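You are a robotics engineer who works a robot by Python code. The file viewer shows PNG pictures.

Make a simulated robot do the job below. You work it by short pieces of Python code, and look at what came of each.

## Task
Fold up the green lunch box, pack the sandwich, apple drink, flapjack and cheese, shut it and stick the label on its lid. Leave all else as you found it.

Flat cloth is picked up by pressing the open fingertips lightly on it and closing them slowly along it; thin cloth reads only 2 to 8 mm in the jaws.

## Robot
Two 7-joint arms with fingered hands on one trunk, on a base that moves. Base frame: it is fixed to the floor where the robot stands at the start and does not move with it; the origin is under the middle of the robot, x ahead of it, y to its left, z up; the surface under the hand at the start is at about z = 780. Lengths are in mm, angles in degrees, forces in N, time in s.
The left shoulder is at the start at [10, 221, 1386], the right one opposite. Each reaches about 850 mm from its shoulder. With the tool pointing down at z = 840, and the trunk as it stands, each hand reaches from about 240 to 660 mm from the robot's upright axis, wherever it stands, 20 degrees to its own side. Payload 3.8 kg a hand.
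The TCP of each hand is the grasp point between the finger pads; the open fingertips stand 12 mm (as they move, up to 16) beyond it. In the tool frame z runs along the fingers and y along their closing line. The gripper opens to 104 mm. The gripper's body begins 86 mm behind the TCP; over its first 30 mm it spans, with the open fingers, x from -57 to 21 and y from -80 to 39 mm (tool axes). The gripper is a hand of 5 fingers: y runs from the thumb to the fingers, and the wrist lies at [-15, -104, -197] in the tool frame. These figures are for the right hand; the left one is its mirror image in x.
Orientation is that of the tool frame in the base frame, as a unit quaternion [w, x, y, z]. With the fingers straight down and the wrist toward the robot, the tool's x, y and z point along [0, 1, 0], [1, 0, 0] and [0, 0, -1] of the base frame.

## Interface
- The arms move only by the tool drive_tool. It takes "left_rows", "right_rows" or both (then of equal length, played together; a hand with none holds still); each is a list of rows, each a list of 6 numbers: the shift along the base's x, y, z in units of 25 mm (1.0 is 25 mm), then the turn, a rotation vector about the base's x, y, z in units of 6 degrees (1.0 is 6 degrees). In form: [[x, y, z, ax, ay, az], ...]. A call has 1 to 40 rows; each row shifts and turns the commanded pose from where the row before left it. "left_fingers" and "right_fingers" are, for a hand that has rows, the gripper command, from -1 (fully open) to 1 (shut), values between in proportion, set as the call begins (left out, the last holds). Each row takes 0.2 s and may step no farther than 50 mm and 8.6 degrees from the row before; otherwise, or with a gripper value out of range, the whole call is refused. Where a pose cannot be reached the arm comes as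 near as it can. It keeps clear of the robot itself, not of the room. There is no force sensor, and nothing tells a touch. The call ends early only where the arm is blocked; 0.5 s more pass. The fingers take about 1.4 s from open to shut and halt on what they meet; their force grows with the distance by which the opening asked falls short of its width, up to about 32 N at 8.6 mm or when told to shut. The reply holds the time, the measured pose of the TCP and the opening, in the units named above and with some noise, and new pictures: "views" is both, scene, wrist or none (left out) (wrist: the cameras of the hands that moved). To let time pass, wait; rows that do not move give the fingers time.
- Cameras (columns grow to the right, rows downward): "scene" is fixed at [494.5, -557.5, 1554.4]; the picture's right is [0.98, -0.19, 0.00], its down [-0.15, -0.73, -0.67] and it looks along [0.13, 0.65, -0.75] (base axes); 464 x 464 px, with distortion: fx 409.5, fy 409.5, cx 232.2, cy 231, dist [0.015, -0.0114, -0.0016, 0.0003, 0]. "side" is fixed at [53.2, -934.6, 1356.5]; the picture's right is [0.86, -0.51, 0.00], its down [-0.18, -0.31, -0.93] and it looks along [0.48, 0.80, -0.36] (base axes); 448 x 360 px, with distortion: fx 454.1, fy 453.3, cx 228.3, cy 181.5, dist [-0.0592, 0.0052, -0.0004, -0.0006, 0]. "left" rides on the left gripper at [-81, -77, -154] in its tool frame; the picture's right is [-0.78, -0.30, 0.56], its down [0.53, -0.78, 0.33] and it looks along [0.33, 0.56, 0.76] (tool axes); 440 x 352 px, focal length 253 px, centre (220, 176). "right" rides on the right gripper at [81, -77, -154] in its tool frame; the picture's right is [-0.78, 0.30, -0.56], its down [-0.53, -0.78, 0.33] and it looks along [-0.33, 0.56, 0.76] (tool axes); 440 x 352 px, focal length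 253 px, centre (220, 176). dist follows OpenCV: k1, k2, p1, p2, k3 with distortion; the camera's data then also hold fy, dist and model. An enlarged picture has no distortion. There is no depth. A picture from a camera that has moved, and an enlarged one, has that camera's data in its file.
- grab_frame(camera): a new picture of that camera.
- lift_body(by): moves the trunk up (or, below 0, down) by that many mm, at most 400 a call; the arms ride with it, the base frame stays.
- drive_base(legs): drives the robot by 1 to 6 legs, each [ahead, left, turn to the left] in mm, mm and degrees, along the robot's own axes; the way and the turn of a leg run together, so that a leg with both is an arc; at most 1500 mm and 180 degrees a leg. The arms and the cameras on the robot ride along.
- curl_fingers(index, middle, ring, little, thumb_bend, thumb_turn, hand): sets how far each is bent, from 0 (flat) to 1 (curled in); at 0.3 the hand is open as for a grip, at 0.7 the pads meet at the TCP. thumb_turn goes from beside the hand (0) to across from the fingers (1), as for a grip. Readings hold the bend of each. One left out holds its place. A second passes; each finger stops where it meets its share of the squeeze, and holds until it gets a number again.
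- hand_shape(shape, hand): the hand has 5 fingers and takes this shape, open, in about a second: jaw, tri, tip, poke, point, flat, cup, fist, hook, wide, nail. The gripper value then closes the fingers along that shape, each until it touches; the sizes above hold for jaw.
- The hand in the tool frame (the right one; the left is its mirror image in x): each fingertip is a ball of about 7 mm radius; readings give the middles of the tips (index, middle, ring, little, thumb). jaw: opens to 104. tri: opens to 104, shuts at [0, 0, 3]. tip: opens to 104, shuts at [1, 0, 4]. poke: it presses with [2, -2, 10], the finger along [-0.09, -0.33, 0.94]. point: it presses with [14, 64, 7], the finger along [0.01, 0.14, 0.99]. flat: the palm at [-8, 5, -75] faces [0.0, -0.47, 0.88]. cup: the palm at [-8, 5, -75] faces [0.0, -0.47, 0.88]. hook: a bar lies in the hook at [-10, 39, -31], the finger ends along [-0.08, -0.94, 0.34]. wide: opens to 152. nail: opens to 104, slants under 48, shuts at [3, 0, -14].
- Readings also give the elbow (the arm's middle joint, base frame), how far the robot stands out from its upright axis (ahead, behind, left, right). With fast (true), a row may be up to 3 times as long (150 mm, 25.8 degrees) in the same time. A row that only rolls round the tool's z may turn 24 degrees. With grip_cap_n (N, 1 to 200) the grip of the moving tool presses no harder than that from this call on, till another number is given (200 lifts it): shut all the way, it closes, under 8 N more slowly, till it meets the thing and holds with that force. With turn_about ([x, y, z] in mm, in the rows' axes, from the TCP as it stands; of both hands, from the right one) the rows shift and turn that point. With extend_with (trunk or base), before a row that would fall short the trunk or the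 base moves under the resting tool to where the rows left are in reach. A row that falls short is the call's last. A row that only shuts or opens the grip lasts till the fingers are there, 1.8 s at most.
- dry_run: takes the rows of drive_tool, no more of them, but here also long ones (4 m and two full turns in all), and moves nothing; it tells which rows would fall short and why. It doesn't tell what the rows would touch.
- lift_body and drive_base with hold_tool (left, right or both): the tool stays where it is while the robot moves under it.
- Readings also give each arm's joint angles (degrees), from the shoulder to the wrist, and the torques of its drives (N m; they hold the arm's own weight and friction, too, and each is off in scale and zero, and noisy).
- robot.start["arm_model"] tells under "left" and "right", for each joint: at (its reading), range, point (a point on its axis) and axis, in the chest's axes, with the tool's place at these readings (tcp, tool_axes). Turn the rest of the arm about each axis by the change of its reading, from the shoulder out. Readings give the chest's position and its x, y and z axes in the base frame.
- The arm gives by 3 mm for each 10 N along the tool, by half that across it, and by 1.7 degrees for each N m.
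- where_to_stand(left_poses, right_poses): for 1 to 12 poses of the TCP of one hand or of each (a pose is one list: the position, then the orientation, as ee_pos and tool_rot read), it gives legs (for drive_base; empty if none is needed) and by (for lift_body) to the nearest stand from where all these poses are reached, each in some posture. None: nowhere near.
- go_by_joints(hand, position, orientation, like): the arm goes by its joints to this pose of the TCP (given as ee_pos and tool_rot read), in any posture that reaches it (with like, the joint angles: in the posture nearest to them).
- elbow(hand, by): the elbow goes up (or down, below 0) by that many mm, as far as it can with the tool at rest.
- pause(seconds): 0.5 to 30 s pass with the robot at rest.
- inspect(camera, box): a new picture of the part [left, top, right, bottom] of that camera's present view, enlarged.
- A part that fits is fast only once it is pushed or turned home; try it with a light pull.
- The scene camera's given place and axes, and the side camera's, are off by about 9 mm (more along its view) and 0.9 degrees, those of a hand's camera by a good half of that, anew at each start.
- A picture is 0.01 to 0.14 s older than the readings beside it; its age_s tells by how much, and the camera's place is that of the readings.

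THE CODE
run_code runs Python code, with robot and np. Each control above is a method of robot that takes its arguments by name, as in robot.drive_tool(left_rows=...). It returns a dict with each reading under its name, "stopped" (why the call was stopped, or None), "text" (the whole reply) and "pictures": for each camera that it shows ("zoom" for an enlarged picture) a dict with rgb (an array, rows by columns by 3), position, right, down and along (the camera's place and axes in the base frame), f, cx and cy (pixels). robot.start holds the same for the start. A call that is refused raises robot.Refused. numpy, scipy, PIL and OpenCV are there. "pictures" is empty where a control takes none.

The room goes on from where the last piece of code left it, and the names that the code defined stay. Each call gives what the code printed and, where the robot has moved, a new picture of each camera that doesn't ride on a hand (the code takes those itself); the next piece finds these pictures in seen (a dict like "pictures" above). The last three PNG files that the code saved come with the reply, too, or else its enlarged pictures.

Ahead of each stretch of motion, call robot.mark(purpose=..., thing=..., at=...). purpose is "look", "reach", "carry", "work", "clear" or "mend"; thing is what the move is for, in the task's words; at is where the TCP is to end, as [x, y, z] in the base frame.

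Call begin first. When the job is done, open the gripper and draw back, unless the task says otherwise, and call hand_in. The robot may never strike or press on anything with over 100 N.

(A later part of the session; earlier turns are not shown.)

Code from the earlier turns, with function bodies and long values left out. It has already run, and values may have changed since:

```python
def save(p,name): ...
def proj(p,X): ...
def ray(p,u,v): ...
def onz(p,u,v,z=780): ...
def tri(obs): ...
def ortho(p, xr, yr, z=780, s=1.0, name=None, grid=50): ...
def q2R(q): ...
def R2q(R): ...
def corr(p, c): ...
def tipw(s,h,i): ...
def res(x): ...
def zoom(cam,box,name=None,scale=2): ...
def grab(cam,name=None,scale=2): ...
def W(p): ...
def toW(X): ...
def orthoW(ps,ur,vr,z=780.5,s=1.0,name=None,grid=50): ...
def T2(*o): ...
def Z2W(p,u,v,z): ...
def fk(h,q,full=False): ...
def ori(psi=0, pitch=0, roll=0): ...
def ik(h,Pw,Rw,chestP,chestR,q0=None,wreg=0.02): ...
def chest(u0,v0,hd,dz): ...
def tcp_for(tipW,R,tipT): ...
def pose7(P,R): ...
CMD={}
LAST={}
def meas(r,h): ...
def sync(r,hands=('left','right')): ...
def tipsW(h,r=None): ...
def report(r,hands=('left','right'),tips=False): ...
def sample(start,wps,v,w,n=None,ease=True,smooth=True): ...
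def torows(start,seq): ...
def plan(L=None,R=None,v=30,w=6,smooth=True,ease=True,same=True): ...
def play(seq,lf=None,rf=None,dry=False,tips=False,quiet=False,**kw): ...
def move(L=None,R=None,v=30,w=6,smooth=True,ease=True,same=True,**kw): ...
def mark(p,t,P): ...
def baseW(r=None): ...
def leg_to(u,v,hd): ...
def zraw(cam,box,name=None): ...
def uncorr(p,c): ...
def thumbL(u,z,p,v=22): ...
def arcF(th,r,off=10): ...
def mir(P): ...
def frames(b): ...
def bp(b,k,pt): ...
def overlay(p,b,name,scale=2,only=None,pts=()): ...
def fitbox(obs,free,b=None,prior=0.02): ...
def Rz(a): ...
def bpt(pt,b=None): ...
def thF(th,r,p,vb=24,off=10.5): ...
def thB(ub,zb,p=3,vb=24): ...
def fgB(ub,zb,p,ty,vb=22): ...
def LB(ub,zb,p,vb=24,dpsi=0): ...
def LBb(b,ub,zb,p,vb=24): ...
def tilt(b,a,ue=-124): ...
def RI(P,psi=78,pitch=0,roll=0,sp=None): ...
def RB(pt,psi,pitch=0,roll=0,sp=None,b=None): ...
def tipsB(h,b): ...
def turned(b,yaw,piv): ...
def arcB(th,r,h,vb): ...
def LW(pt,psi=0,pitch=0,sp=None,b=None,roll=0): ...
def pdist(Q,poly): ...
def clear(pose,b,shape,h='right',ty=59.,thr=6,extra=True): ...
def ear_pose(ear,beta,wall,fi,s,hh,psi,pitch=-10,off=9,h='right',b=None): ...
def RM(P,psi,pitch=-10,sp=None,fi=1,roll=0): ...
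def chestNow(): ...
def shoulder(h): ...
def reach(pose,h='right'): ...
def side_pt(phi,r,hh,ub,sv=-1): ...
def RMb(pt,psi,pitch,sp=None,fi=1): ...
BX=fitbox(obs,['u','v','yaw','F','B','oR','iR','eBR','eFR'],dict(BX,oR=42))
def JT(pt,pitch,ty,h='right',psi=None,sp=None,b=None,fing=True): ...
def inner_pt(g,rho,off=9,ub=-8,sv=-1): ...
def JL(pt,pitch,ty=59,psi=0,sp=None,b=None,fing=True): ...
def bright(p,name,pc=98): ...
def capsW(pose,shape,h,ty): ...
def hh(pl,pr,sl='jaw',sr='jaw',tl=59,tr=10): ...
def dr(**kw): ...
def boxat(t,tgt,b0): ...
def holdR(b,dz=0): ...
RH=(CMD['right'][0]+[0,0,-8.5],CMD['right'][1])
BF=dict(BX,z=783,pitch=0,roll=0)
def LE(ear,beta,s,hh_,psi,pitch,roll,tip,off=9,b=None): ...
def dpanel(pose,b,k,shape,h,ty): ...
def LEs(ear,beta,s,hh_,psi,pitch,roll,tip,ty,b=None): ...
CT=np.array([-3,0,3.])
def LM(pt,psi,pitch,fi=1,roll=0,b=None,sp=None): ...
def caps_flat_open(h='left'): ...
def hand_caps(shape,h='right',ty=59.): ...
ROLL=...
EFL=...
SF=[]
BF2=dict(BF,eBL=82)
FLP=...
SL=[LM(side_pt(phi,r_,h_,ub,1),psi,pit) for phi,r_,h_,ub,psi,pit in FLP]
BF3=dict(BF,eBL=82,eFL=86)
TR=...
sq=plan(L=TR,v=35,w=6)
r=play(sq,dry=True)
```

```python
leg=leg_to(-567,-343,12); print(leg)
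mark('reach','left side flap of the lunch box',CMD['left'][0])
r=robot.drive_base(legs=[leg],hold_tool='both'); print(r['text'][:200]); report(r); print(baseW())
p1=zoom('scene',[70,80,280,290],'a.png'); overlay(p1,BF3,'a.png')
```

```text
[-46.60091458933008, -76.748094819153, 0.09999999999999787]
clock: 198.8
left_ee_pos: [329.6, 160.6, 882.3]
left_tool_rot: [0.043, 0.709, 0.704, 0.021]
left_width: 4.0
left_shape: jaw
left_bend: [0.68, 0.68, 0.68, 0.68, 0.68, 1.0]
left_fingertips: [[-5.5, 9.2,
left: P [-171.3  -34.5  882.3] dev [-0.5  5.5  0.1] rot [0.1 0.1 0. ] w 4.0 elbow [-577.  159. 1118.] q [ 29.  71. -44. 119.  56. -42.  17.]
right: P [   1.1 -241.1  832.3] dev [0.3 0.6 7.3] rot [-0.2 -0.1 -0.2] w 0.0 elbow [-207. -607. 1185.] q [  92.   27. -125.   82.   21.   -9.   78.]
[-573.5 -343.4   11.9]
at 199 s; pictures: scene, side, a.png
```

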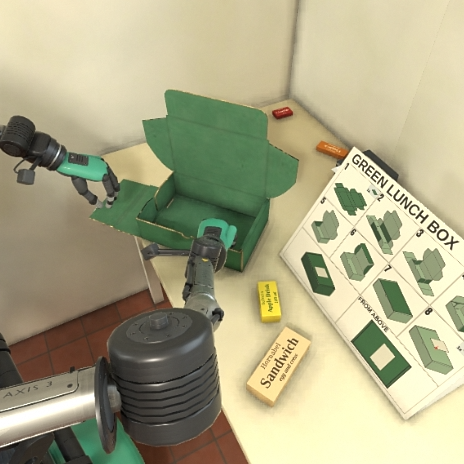

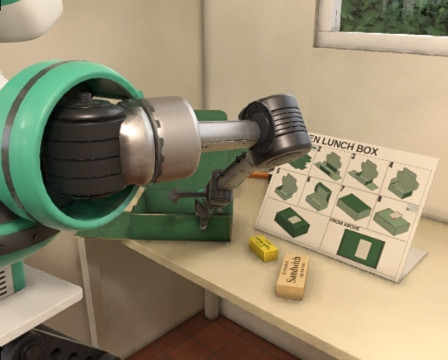

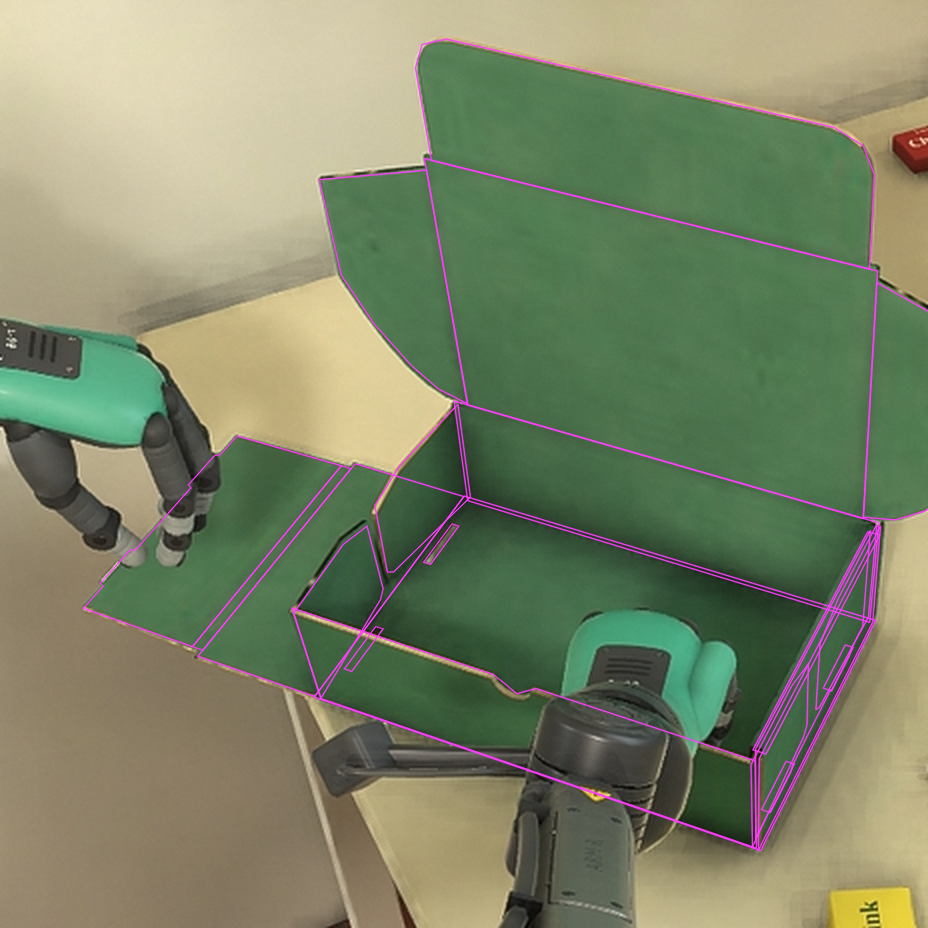

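```python
TR2=[sq['left'][7],sq['left'][9],(SL[0][0]+[0,0,45],SL[0][1]),SL[0]]
print(dr(L=TR2+SL[1:]+ROLL,v=35),[reach(s,'left') for s in SL+ROLL])
move(L=TR2,v=35)
r=robot.curl_fingers(index=0,middle=0,ring=0,little=0,hand='left'); report(r,['left'],True); print(LAST['left_fingertips']); print(tipsB('left',BF))
p1=zoom('scene',[30,110,250,330],'a.png')
p3=grab('left','c.png'); overlay(p3,BF3,'c.png')
```

```text
(26, 'every row is in reach') [368, 398, 384, 402, 446, 486, 505, 504, 513, 518, 529, 502]
left: P [-314.7   21.4  709.5] dev [-0.3  4.8  0.7] rot [-0.1  0.2 -0.1] w 4.0 elbow [-622.  163. 1145.] q [ 13.  82. -68. 110. -61. -13. 123.]
left: P [-315.    21.3  709.5] dev [-0.6  4.6  0.7] rot [-0.1  0.2 -0.1] w 33.6 elbow [-626.  162. 1145.] q [ 13.  82. -68. 110. -61. -12. 123.]
   tips [[-279.6, 3.6, 709.1], [-276.0, 20.4, 705.1], [-270.9, 38.1, 711.9], [-268.3, 51.3, 727.7], [-324.2, 23.8, 704.9]] bend [0.44, 0.45, 0.45, 0.48, 0.68, 1.0]
[[-7.0, 38.3, 7.1], [10.1, 36.4, 10.7], [28.5, 37.5, 4.0], [41.9, 39.0, -11.8], [-0.2, -10.2, 2.9]]
[[-155.1  306.2  -73.9]
 [-141.8  317.   -77.9]
 [-126.8  327.6  -71.1]
 [-116.4  336.3  -55.3]
 [-177.3  349.9  -78.1]]
at 203 s; pictures: scene, side, a.png, c.png
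```

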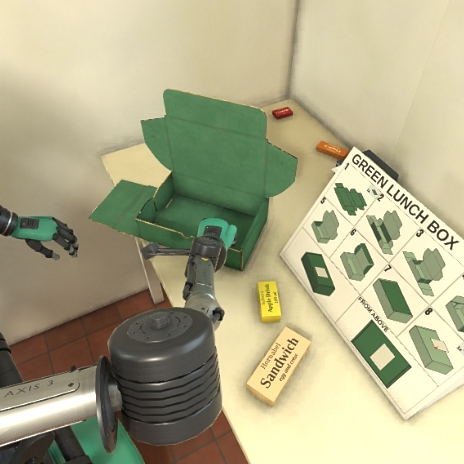

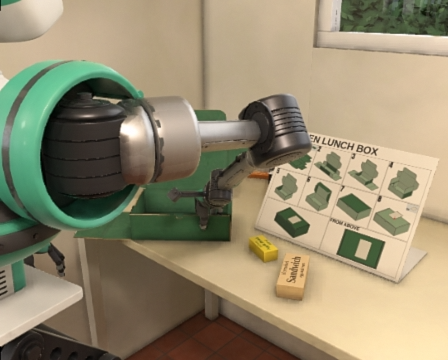

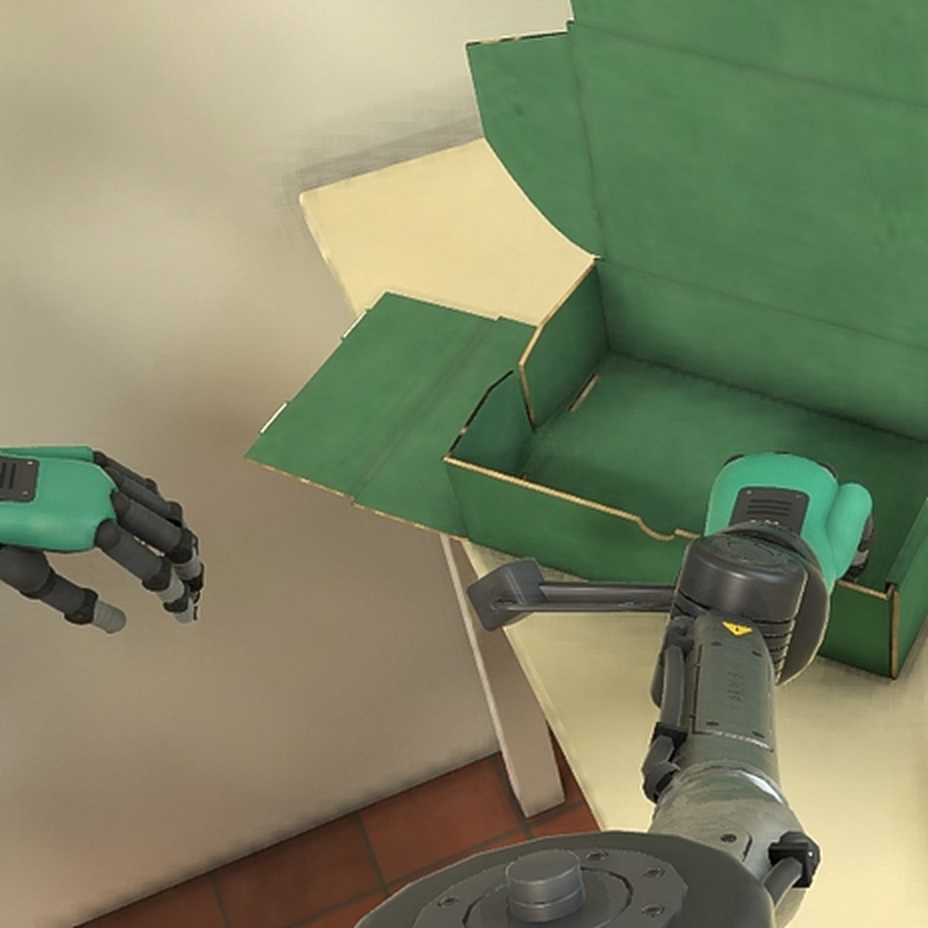

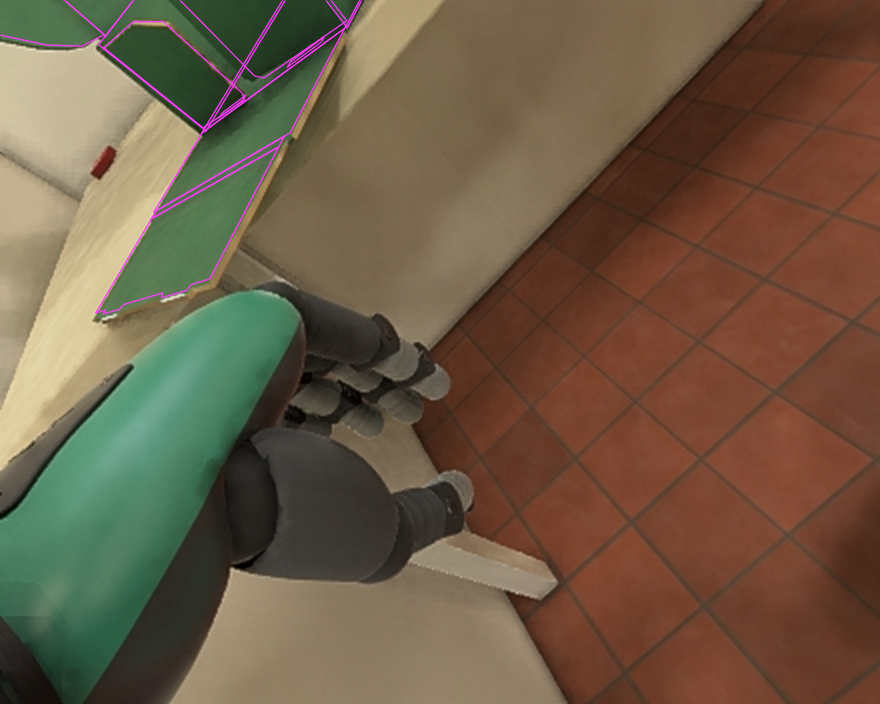

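```python
CMD['left']=(CMD['left'][0]+[0,4.3,1.5],CMD['left'][1])
r=robot.pause(seconds=0.5); report(r,['left'],True); print(LAST['left_fingertips'])
```

```text
left: P [-314.9   21.3  709.5] dev [-0.5  0.3 -0.8] rot [-0.1  0.2 -0.1] w 37.2 elbow [-624.  164. 1147.] q [ 13.  82. -68. 110. -61. -12. 123.]
   tips [[-277.0, 3.2, 709.6], [-262.6, 16.6, 709.2], [-256.2, 34.0, 714.7], [-256.6, 51.0, 733.9], [-324.1, 23.7, 704.9]] bend [0.4, 0.34, 0.34, 0.38, 0.69, 1.0]
[[-6.7, 40.8, 7.0], [10.2, 50.7, 9.0], [28.7, 52.9, 3.8], [44.9, 51.1, -16.0], [-0.2, -10.2, 2.9]]
at 203 s; pictures: scene, side
```

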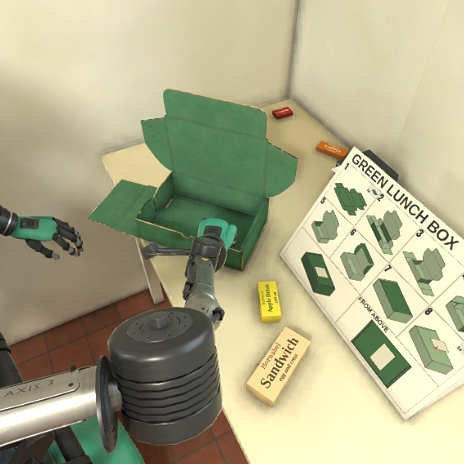

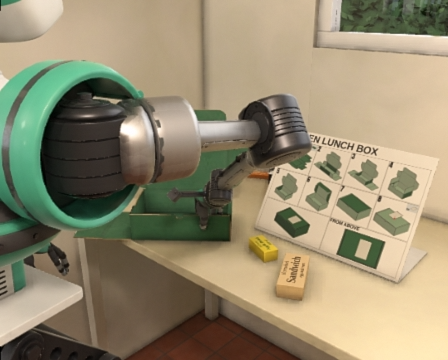

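```python
r=robot.hand_shape(shape='flat',hand='left'); report(r,['left'],True); print(LAST['left_fingertips']); print(tipsB('left',BF))
p1=zoom('scene',[20,110,240,330],'a.png')
p3=grab('left','c.png'); overlay(p3,BF3,'c.png')
```

```text
left: P [-314.9   21.3  709.6] dev [-0.5  0.3 -0.7] rot [-0.2  0.2 -0.1] w 95.9 elbow [-625.  160. 1146.] q [ 13.  82. -68. 110. -61. -12. 123.]
   tips [[-233.7, -13.5, 746.1], [-216.0, 2.6, 744.2], [-217.8, 27.7, 746.8], [-236.4, 54.3, 754.6], [-286.7, -37.1, 764.5]] bend [0.03, 0.01, 0.02, 0.05, 0.34, 0.19]
[[-10.7, 92.7, -20.8], [9.7, 104.6, -16.9], [33.3, 96.4, -21.1], [53.6, 72.8, -33.2], [-48.3, 52.2, -46.4]]
[[-130.1  264.1  -36.9]
 [-106.3  265.6  -38.8]
 [ -91.9  286.3  -36.2]
 [ -89.7  318.7  -28.4]
 [-186.2  279.   -18.5]]
at 204 s; pictures: scene, side, a.png, c.png
```

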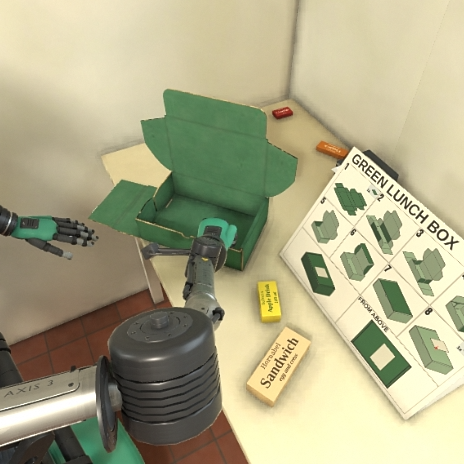

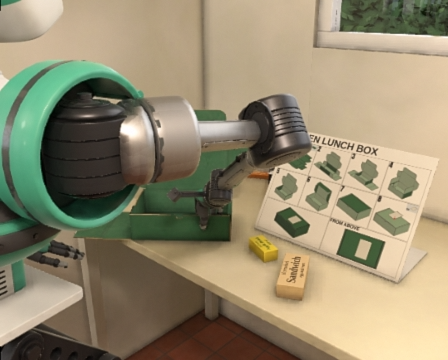

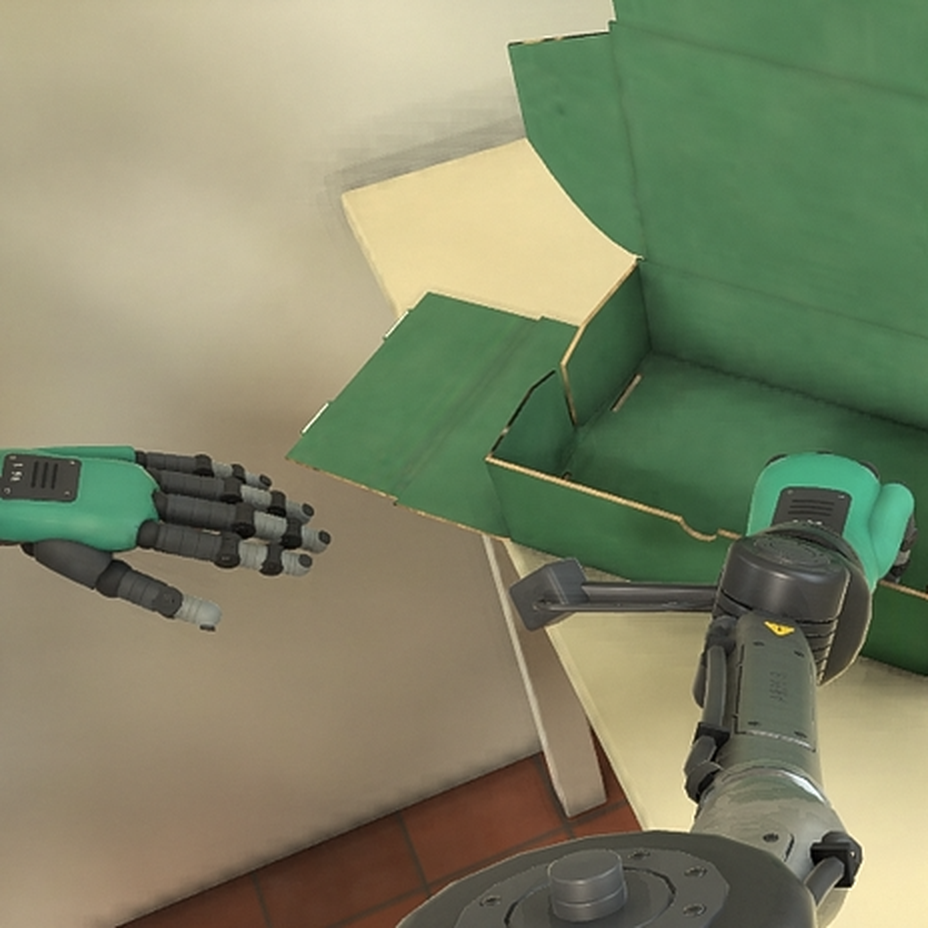

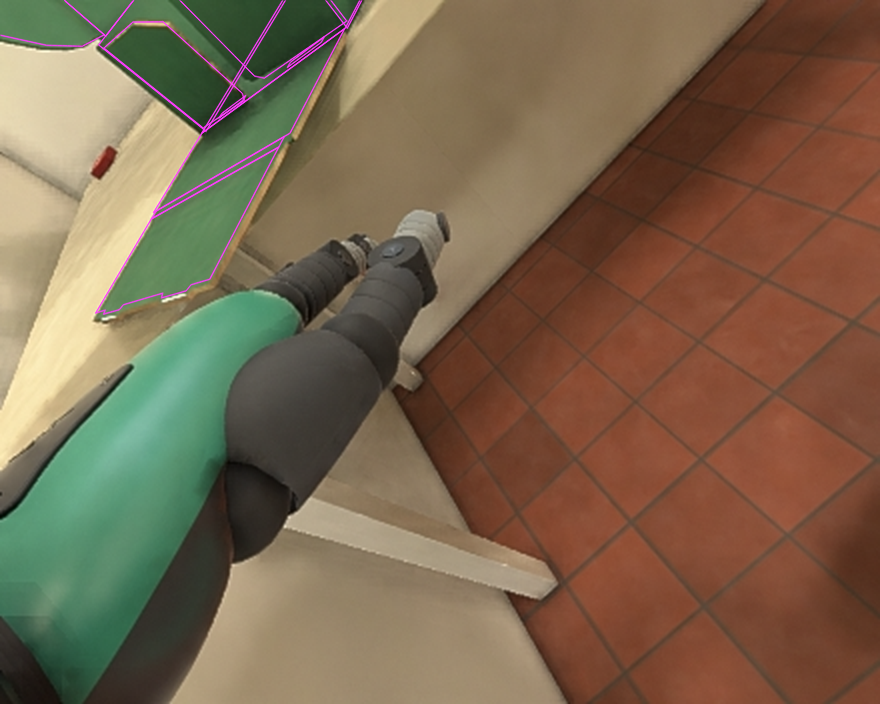

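```python
print(dr(L=SL[1:]+ROLL,v=22,w=5))
mark('work','left side wall of the lunch box',SL[4][0])
move(L=SL[1:5],v=22,w=5,tips=True)
p1=zoom('scene',[50,110,250,310],'a.png'); overlay(p1,dict(BF3,oL=55),'a.png')
p3=grab('right','c.png')
p2=zoom('side',[60,160,240,304],'b.png')
```

```text
(27, 'every row is in reach')
left: P [-204.1   51.7  814.4] dev [ 0.2 -0.4 -1.2] rot [-0.   0.4  0. ] w 0.0 elbow [-632.  134. 1074.] q [ -4.  64. -12.  96. -62.  40. 104.]
   tips [[-146.8, -9.3, 870.7], [-126.1, 1.6, 864.5], [-117.8, 24.3, 870.0], [-123.5, 56.7, 873.7], [-200.6, -2.7, 878.0]] bend [0.0, 0.01, 0.0, 0.0, 0.7, 0.0]
at 207 s; pictures: scene, side, a.png, c.png, b.png
```

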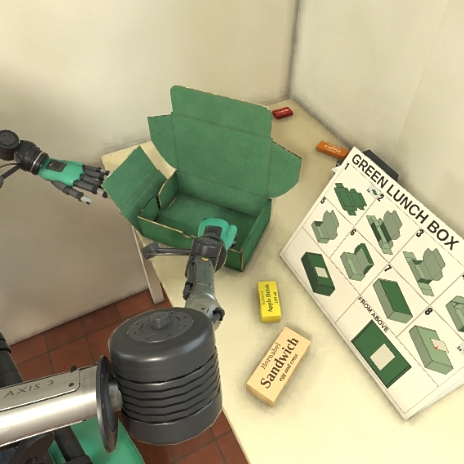

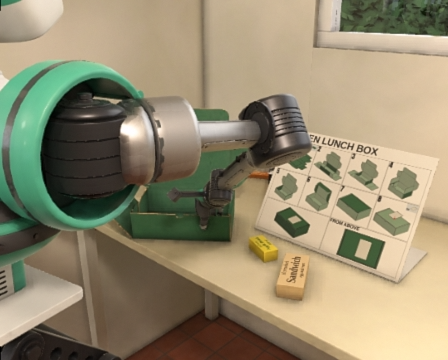

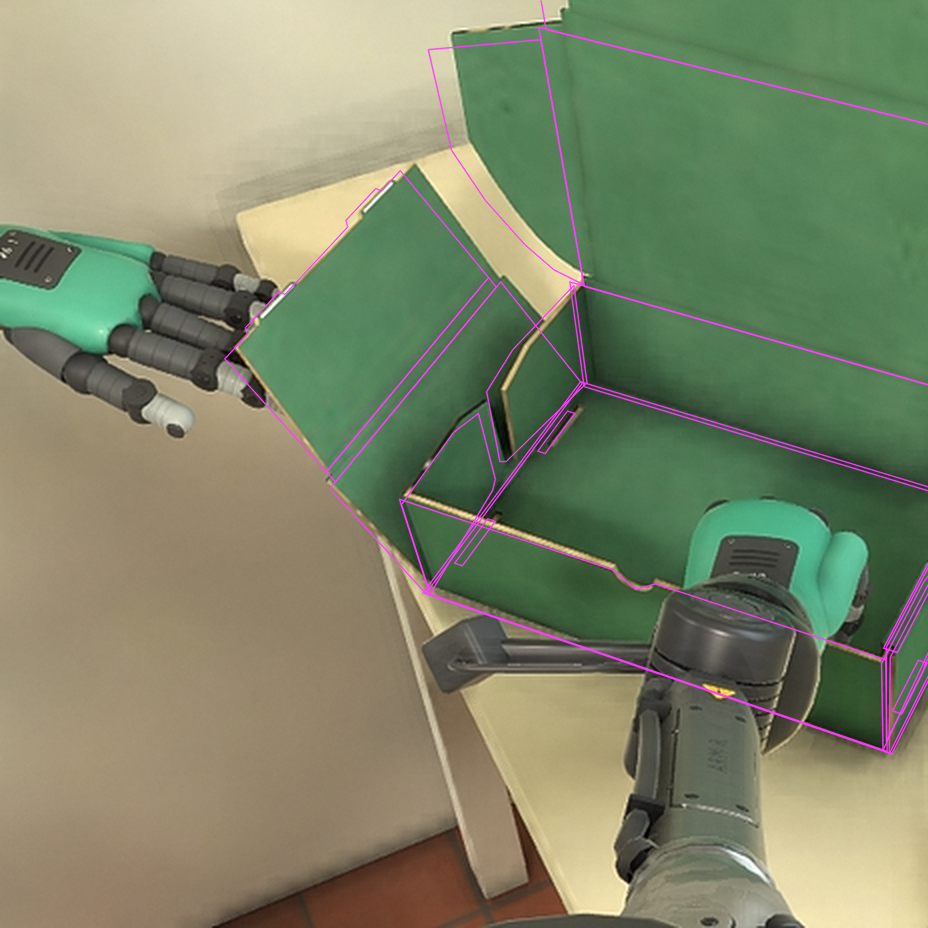

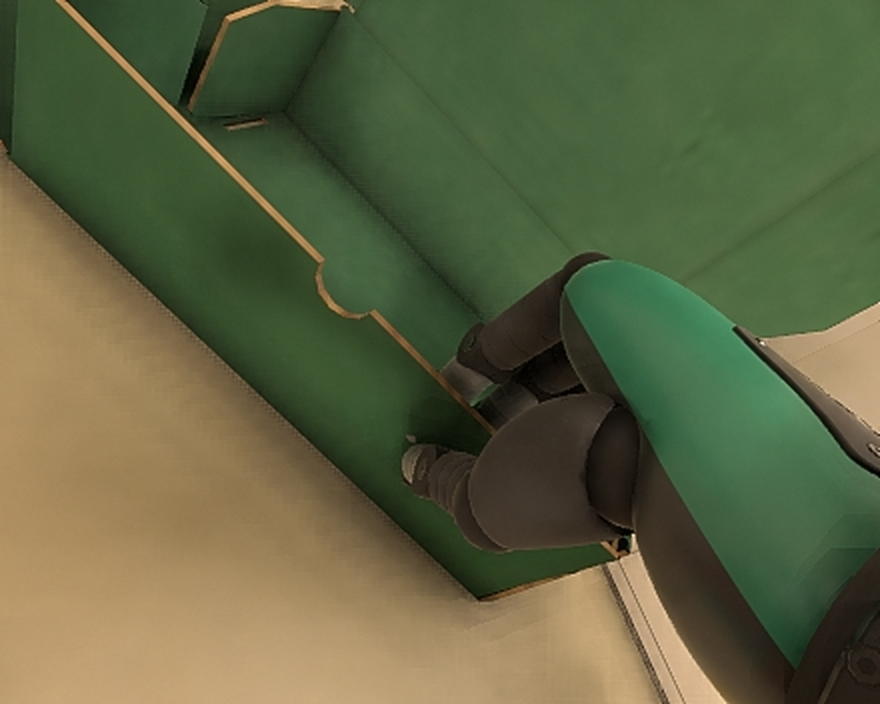

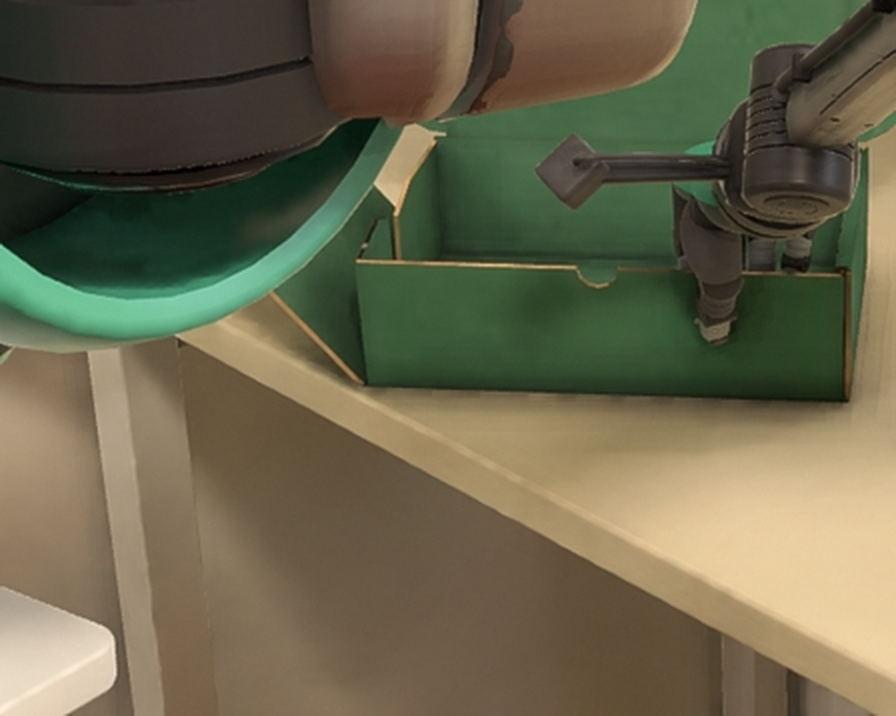

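```python
UP=[LM(side_pt(75,120,9,-18,1),-86,22),LM(side_pt(90,126,9,-8,1),-90,22),LM((-2,118,132),-90,22),LM((0,104,134),-90,22)]
for s in UP: print(np.round(s[0]),reach(s,'left'),clear(s,dict(BF3,oL=90,sL=10,iL=25),'flat','left'),hh(s,RH,sl='flat',tr=7))
print('jaw',clear(UP[-1],dict(BF3,oL=90,sL=10,iL=10),'jaw','left',thr=15))
print(dr(L=UP+ROLL,v=20,w=5))
mark('work','left side wall of the lunch box',UP[-1][0])
move(L=UP,v=20,w=5,tips=True)
r=robot.hand_shape(shape='jaw',hand='left'); report(r,tips=True); print(tipsB('left',BF))
p1=zoom('scene',[50,110,250,310],'a.png'); overlay(p1,dict(BF3,oL=90,eBL=90,eFL=90,iL=15),'a.png')
p3=grab('left','c.png')
p2=zoom('side',[90,160,250,288],'b.png')
```

```text
[-161.   45.  836.] 486  (211, 'm', 'i')
[-129.   32.  848.] 506  (186, 'm', 'i')
[-109.   17.  856.] 506  (167, 'm', 'i')
[-99.   7. 858.] 507 m/iL:-3.3 r/iL:5.9 (156, 'm', 'i')
jaw i/iL:1.2 i/oL:11.3 i/sL:4.8 m/iL:1.2 m/oL:11.3 m/sL:4.8 r/iL:3.8 r/sL:8.8 l/iL:14.5
(21, 'every row is in reach')
left: P [-99.5   6.5 856.7] dev [-0.9 -0.5 -1.3] rot [-0.3 -0.1 -0.1] w 96.1 elbow [-521.  107. 1039.] q [ 30.  48. -28.  78. -71.  58. 107.]
   tips [[-58.1, -62.2, 917.0], [-34.9, -58.6, 918.3], [-22.5, -36.4, 916.1], [-21.4, -3.5, 918.8], [-109.4, -45.2, 921.8]] bend [0.01, 0.0, 0.0, 0.0, 0.7, 0.0]
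left: P [-99.2   8.  855.9] dev [-0.6  1.  -2.1] rot [-0.3 -0.1 -0.1] w 98.4 elbow [-518.  109. 1037.] q [ 30.  48. -28.  78. -71.  58. 107.]
   tips [[-68.1, -39.5, 875.6], [-53.5, -31.0, 876.7], [-40.2, -20.1, 881.3], [-35.4, -0.8, 897.9], [-135.2, 37.9, 832.3]] bend [0.3, 0.29, 0.27, 0.26, 0.33, 0.91]
right: P [   3.6 -239.   831.1] dev [2.9 2.6 6.1] rot [ 0.1 -0.1 -0.5] w 0.0 elbow [-207. -606. 1185.] q [  92.   28. -124.   82.   21.  -10.   78.]
   tips [[3.3, -228.8, 829.2], [17.0, -244.1, 828.2], [26.1, -254.2, 832.5], [36.8, -265.2, 844.7], [-0.0, -244.0, 827.7]] bend [0.7, 0.71, 0.72, 0.72, 0.71, 1.0]
[[-17.4 140.1  92.6]
 [ -0.7 137.5  93.7]
 [ 16.6 137.8  98.3]
 [ 32.4 149.8 114.9]
 [-21.1 242.5  49.3]]
at 211 s; pictures: scene, side, a.png, c.png, b.png
```

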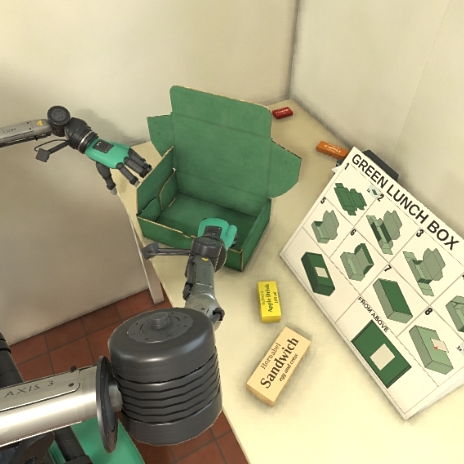

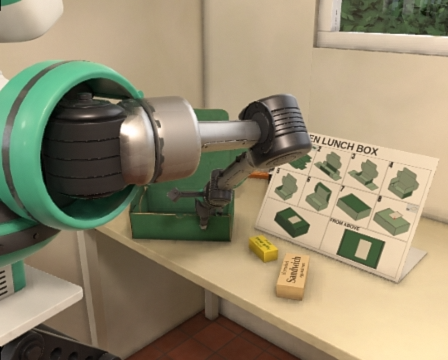

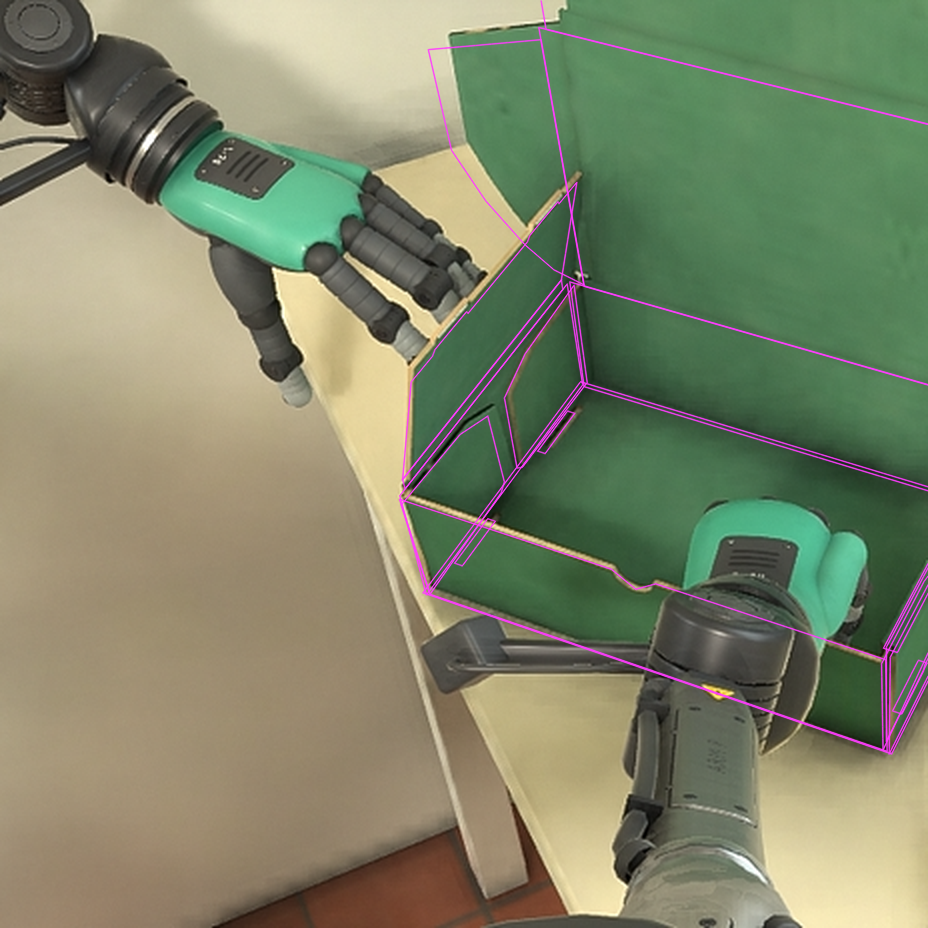

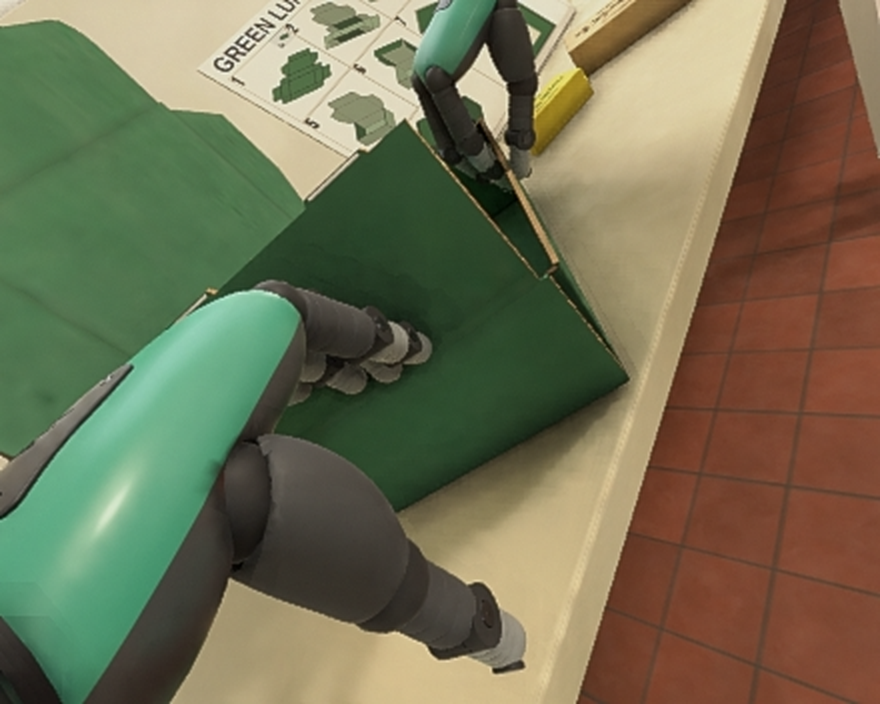

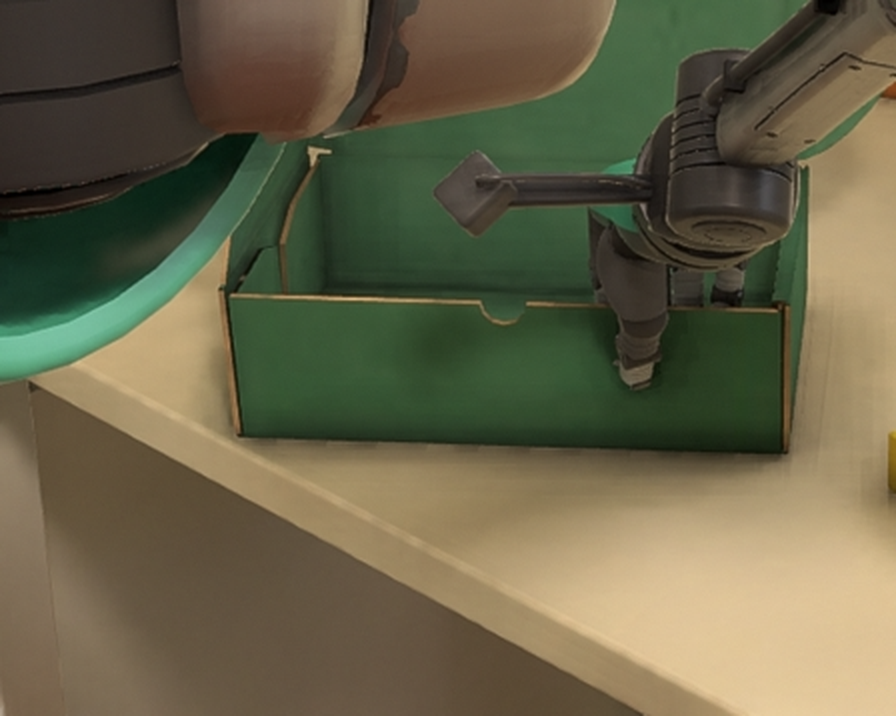

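```python
b=dict(BF3,oL=88,eBL=90,eFL=90,sL=0,iL=15)
obs=[(p1,'floor',(63,127,0),581,409),(p1,'floor',(28,127,0),549,452),(p1,'dL',(304,191,0),450,34),(p1,'iL',(81,294,0),581,175),(p1,'iL',(-81,294,0),413,366),(p1,'F',(-165,131,-1.5),408,495),(p1,'F',(-165,-131,-1.5),882,660),(p1,'oR',(-87,-134,-3),893,753),(p1,'oL',(-87,134,-3),428,596),
(p2,'oL',(-87,134,-3),238,436),(p2,'oR',(-87,-134,-3),788,452),(p2,'F',(-165,131,-1.5),232,296),(p2,'F',(-165,-131,-1.5),777,309),(p2,'oL',(-87,211,-1.5),222,289),(p2,'B',(166,131,0),312,152),
(p3,'oL',(-87,134,-3),630,379),(p3,'oL',(-87,211,-3),552,277),(p3,'iL',(-81,294,-3),404,122),(p3,'F',(-165,131,-1.5),556,266),(p3,'F',(-165,-131,-1.5),481,121),(p3,'dR',(304,-191,0),222,116)]
b=fitbox(obs,['u','v','z','yaw','pitch','roll','F','B','lid','oL','iL'],b); BX.update(b)
overlay(p3,BX,'c.png'); print(tipsB('left',BX))
BF=dict(BX,z=783,pitch=0,roll=0)
def JB(pt,pitch,ty,sp=None): return JT(pt,pitch,ty,'left',sp=sp,b=BF)
RL=[JB((-10,124,112),22,42),JB((-10,108,109),22,26.5),JB((-10,97,98),21,26.5),JB((-10,94,80),18,26.5),JB((-10,91.5,66),14,26.5),JB((-10,92.5,46),8,26.5),JB((-10,98,24),4,26.5)]
for s,(sr,ir) in zip(RL,((10,20),(20,30),(30,42),(40,62),(50,72),(60,85),(80,75))):
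    print(np.round(s[0]),reach(s,'left'), np.round(Rz(-BX['yaw'])@(s[0]+s[1]@np.array([0,-26.5,2.5])-bpt((0,0,0)))), clear(s,dict(BF,oL=90,sL=sr,iL=ir),'jaw','left',26.5,thr=10))
print(dr(L=RL,v=10))
```

```text
{'u': 36.9, 'v': -136.1, 'z': 781.8, 'yaw': 37.9, 'pitch': 0.4, 'roll': -0.1, 'F': 87.2, 'B': 87.2, 'lid': 2.5, 'oL': 89.4, 'iL': 13.1} res [-0.9 -0.2  0.1 -2.2  0.1  1.1 -0.4  0.3 -1.   2.  -2.  -0.6  1.4 -0.4  1.2  0.1 -0.3 -5.4 -2.3  0.9  1.2  1.2 -1.8  0.1  1.8  0.9  0.4  1.9  2.6  2.2  0.4
  0.2 -1.2  0.5  1.6 -0.5 -0.7 -0.2 -2.1 -2.6  0.1  0.9]
[[-23.5 140.8  92.6]
 [ -6.8 138.4  93.7]
 [ 10.4 138.9  98.3]
 [ 26.1 151.2 114.9]
 [-28.9 243.   49.3]]
[-72. -12. 882.] 511 [-10. 188.  88.] i/iL:7.9 m/iL:7.9
[-53. -36. 885.] 512 [-10. 158.  91.] i/iL:-3.5 m/iL:-3.5 r/iL:0.3
[-47. -45. 875.] 515 [-10. 147.  80.] i/iL:-3.7 m/iL:-3.7 r/iL:0.3 t/oL:3.8 t/sL:3.8 t/iL:7.8
[-45. -47. 858.] 519 [-10. 145.  65.] i/iL:-2.5 m/iL:-2.5 r/iL:0.9 t/eFL:4.1 t/oL:0.9 t/sL:6.9
[-44. -49. 846.] 520 [-10. 143.  55.] i/iL:-1.3 m/iL:-1.3 r/iL:1.5 t/eFL:2.3 t/oL:-0.7
[-44. -48. 829.] 524 [-10. 145.  40.] i/iL:1.0 m/iL:1.0 r/iL:2.9 t/eFL:4.2 t/oL:1.2
[-48. -44. 809.] 529 [-10. 151.  22.] i/iL:-4.9 m/iL:-4.9 r/iL:-3.5 l/iL:2.2 t/eFL:10.0 t/oL:7.0
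(17, 'every row is in reach')
at 211 s; pictures: scene, side, c.png
```

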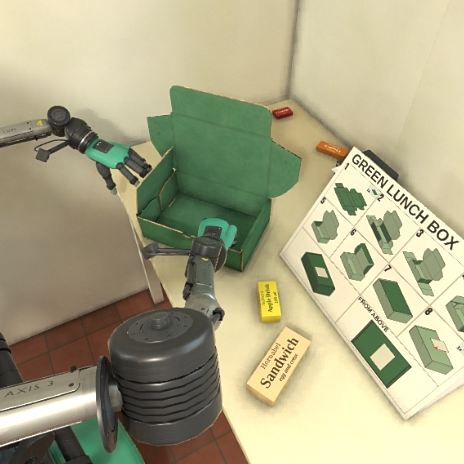

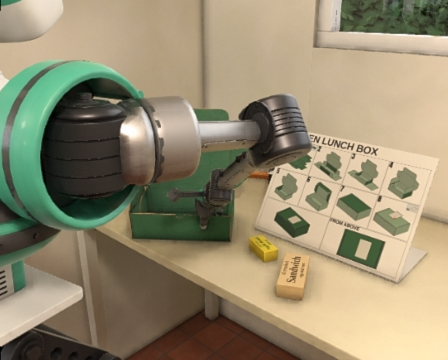

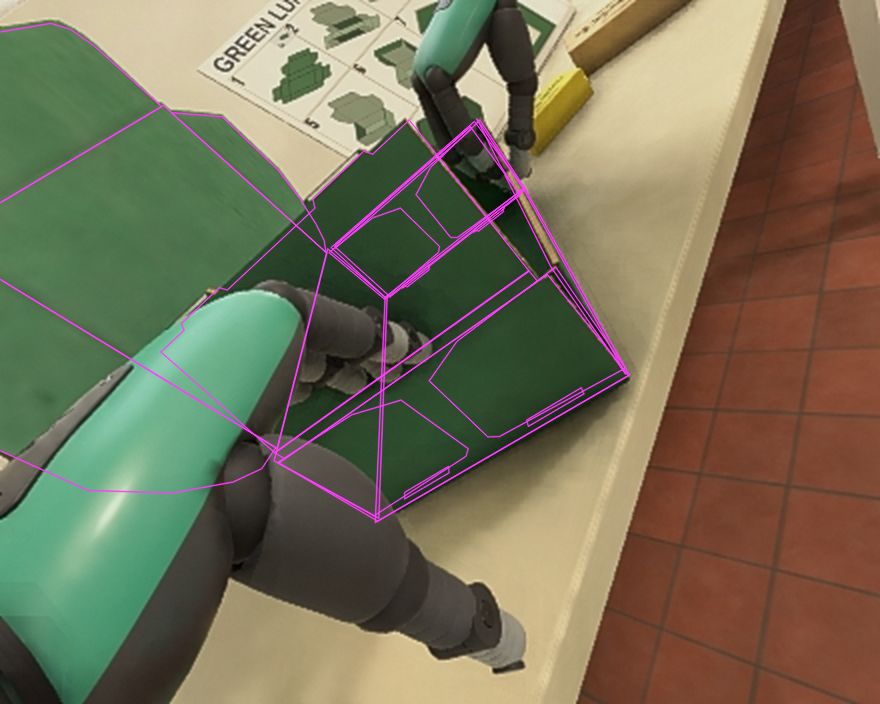

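```python
RL1=[RL[0]+(18,),RL[1]+(14,)]+RL[2:6]
mark('work','left inner wall of the lunch box',RL1[-1][0])
move(L=RL1,v=9,w=3.5,ease=False,lf=0.25,tips=True); print(tipsB('left',BF))
p1=zoom('scene',[100,130,250,280],'a.png')
p3=grab('left','c.png')
p2=zoom('side',[110,160,250,272],'b.png')
```

```text
left: P [-43.6 -50.6 830.3] dev [ 0.7 -2.5  1.5] rot [-0.2 -0.4 -0. ] w 39.0 elbow [-442.   73. 1046.] q [ 47.  37. -45.  69. -90.  58. 122.]
   tips [[-31.8, -75.3, 829.6], [-18.7, -65.3, 829.9], [-5.5, -54.0, 834.5], [5.6, -46.6, 846.3], [-60.3, -29.6, 823.2]] bend [0.55, 0.54, 0.55, 0.55, 0.56, 1.0]
[[-16.9  90.2  46.6]
 [ -0.4  90.   46.9]
 [ 17.   90.9  51.5]
 [ 30.3  89.9  63.3]
 [-11.3 143.7  40.2]]
at 214 s; pictures: scene, side, a.png, c.png, b.png
```

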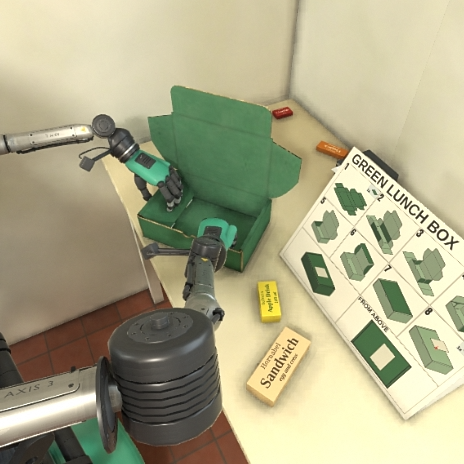

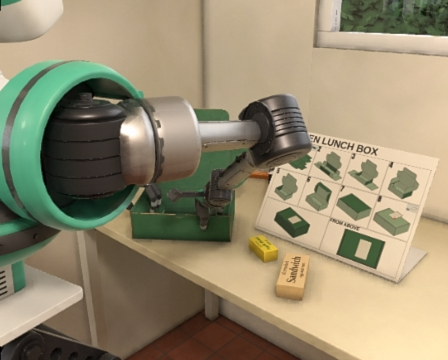

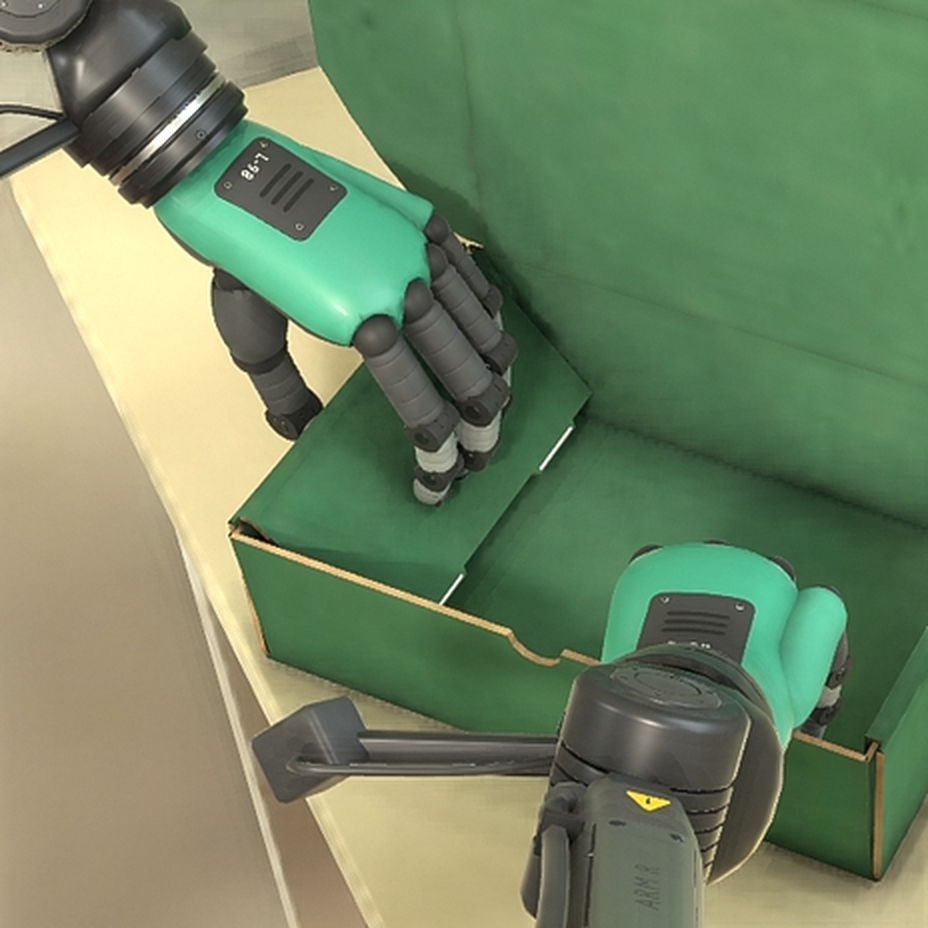

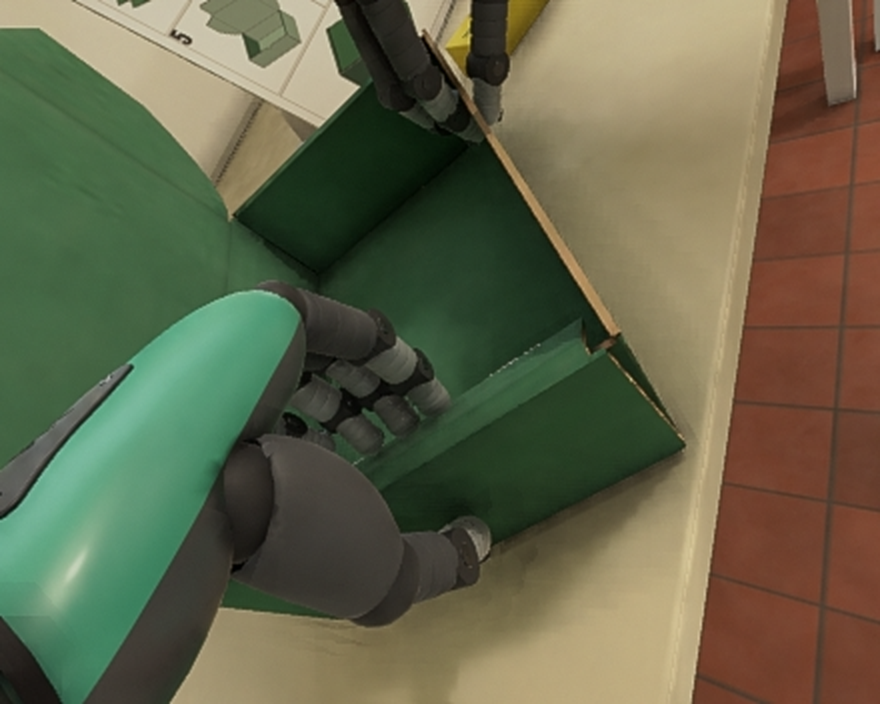

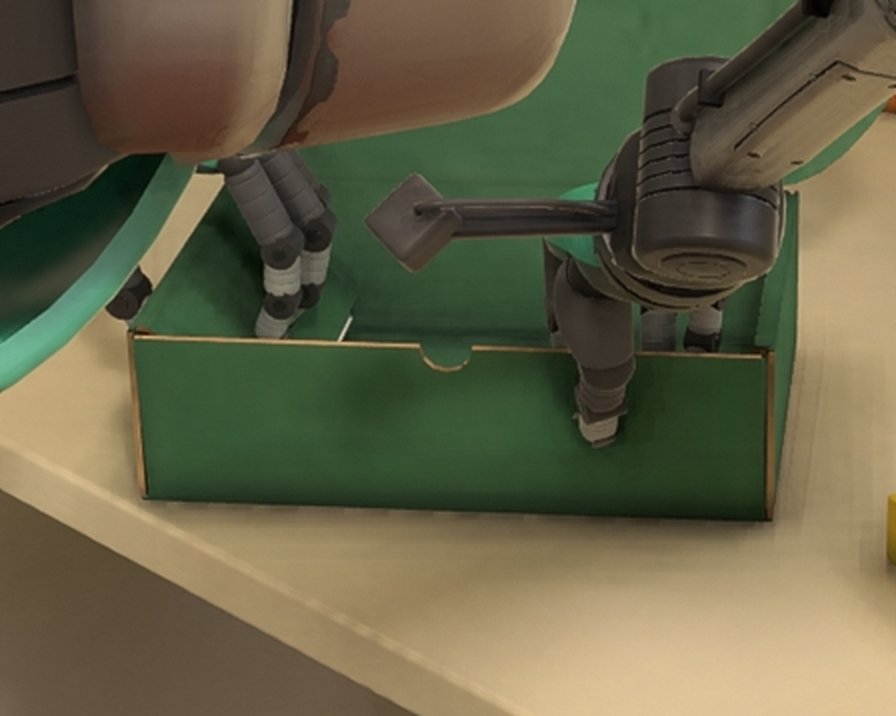

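```python
L1=[JB((-8,95.5,30),5,26.5),LW((-7,123.5,18.5),-90,3,b=BF)]; L2=LW((-7,130,19.5),-90,6,b=BF)
print([clear(s,dict(BF,oL=90,sL=90,iL=70),'jaw','left',26.5,thr=8) for s in L1],dr(L=L1+[L2],v=8))
mark('work','left inner wall of the lunch box',L2[0])
move(L=L1,v=8,ease=False,quiet=True)
sq=plan(L=[L2],v=1.7,w=1,ease=False); sq['left']+=[sq['left'][-1]]*4
play(sq,lf=1,tips=True); print(LAST['left_fingertips'],tipsB('left',BF))
p1=zoom('scene',[120,160,220,260],'a.png')
p3=grab('left','c.png')
p2=zoom('side',[120,190,180,238],'b.png')
```

```text
['i/iL:5.0 m/iL:5.0 r/iL:6.0 t/eFL:7.4 t/oL:4.4', 'i/iL:-1.1 m/iL:-1.1 r/iL:0.1 l/iL:4.8 t/oL:5.8'] (6, 'every row is in reach')
left: P [-47.6 -38.3 799.9] dev [ 0.9 -0.5 -2.1] rot [ 0.1  0.3 -0.1] w 28.5 elbow [-437.   67. 1041.] q [ 47.  36. -46.  64. -91.  58. 119.]
   tips [[-36.8, -62.3, 797.9], [-23.5, -51.5, 799.8], [-11.7, -39.7, 801.9], [-1.4, -28.6, 814.3], [-55.2, -29.0, 796.5]] bend [0.57, 0.57, 0.57, 0.6, 0.63, 1.0]
[[-6.1, 25.2, 4.6], [11.0, 25.0, 2.6], [27.5, 23.1, 0.2], [42.4, 21.9, -12.4], [-0.3, -12.3, 2.2]] [[-12.8 103.5  14.9]
 [  4.3 103.9  16.8]
 [ 20.8 106.   18.9]
 [ 35.8 108.4  31.3]
 [ -6.9 141.   13.5]]
at 218 s; pictures: scene, side, a.png, c.png, b.png
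```

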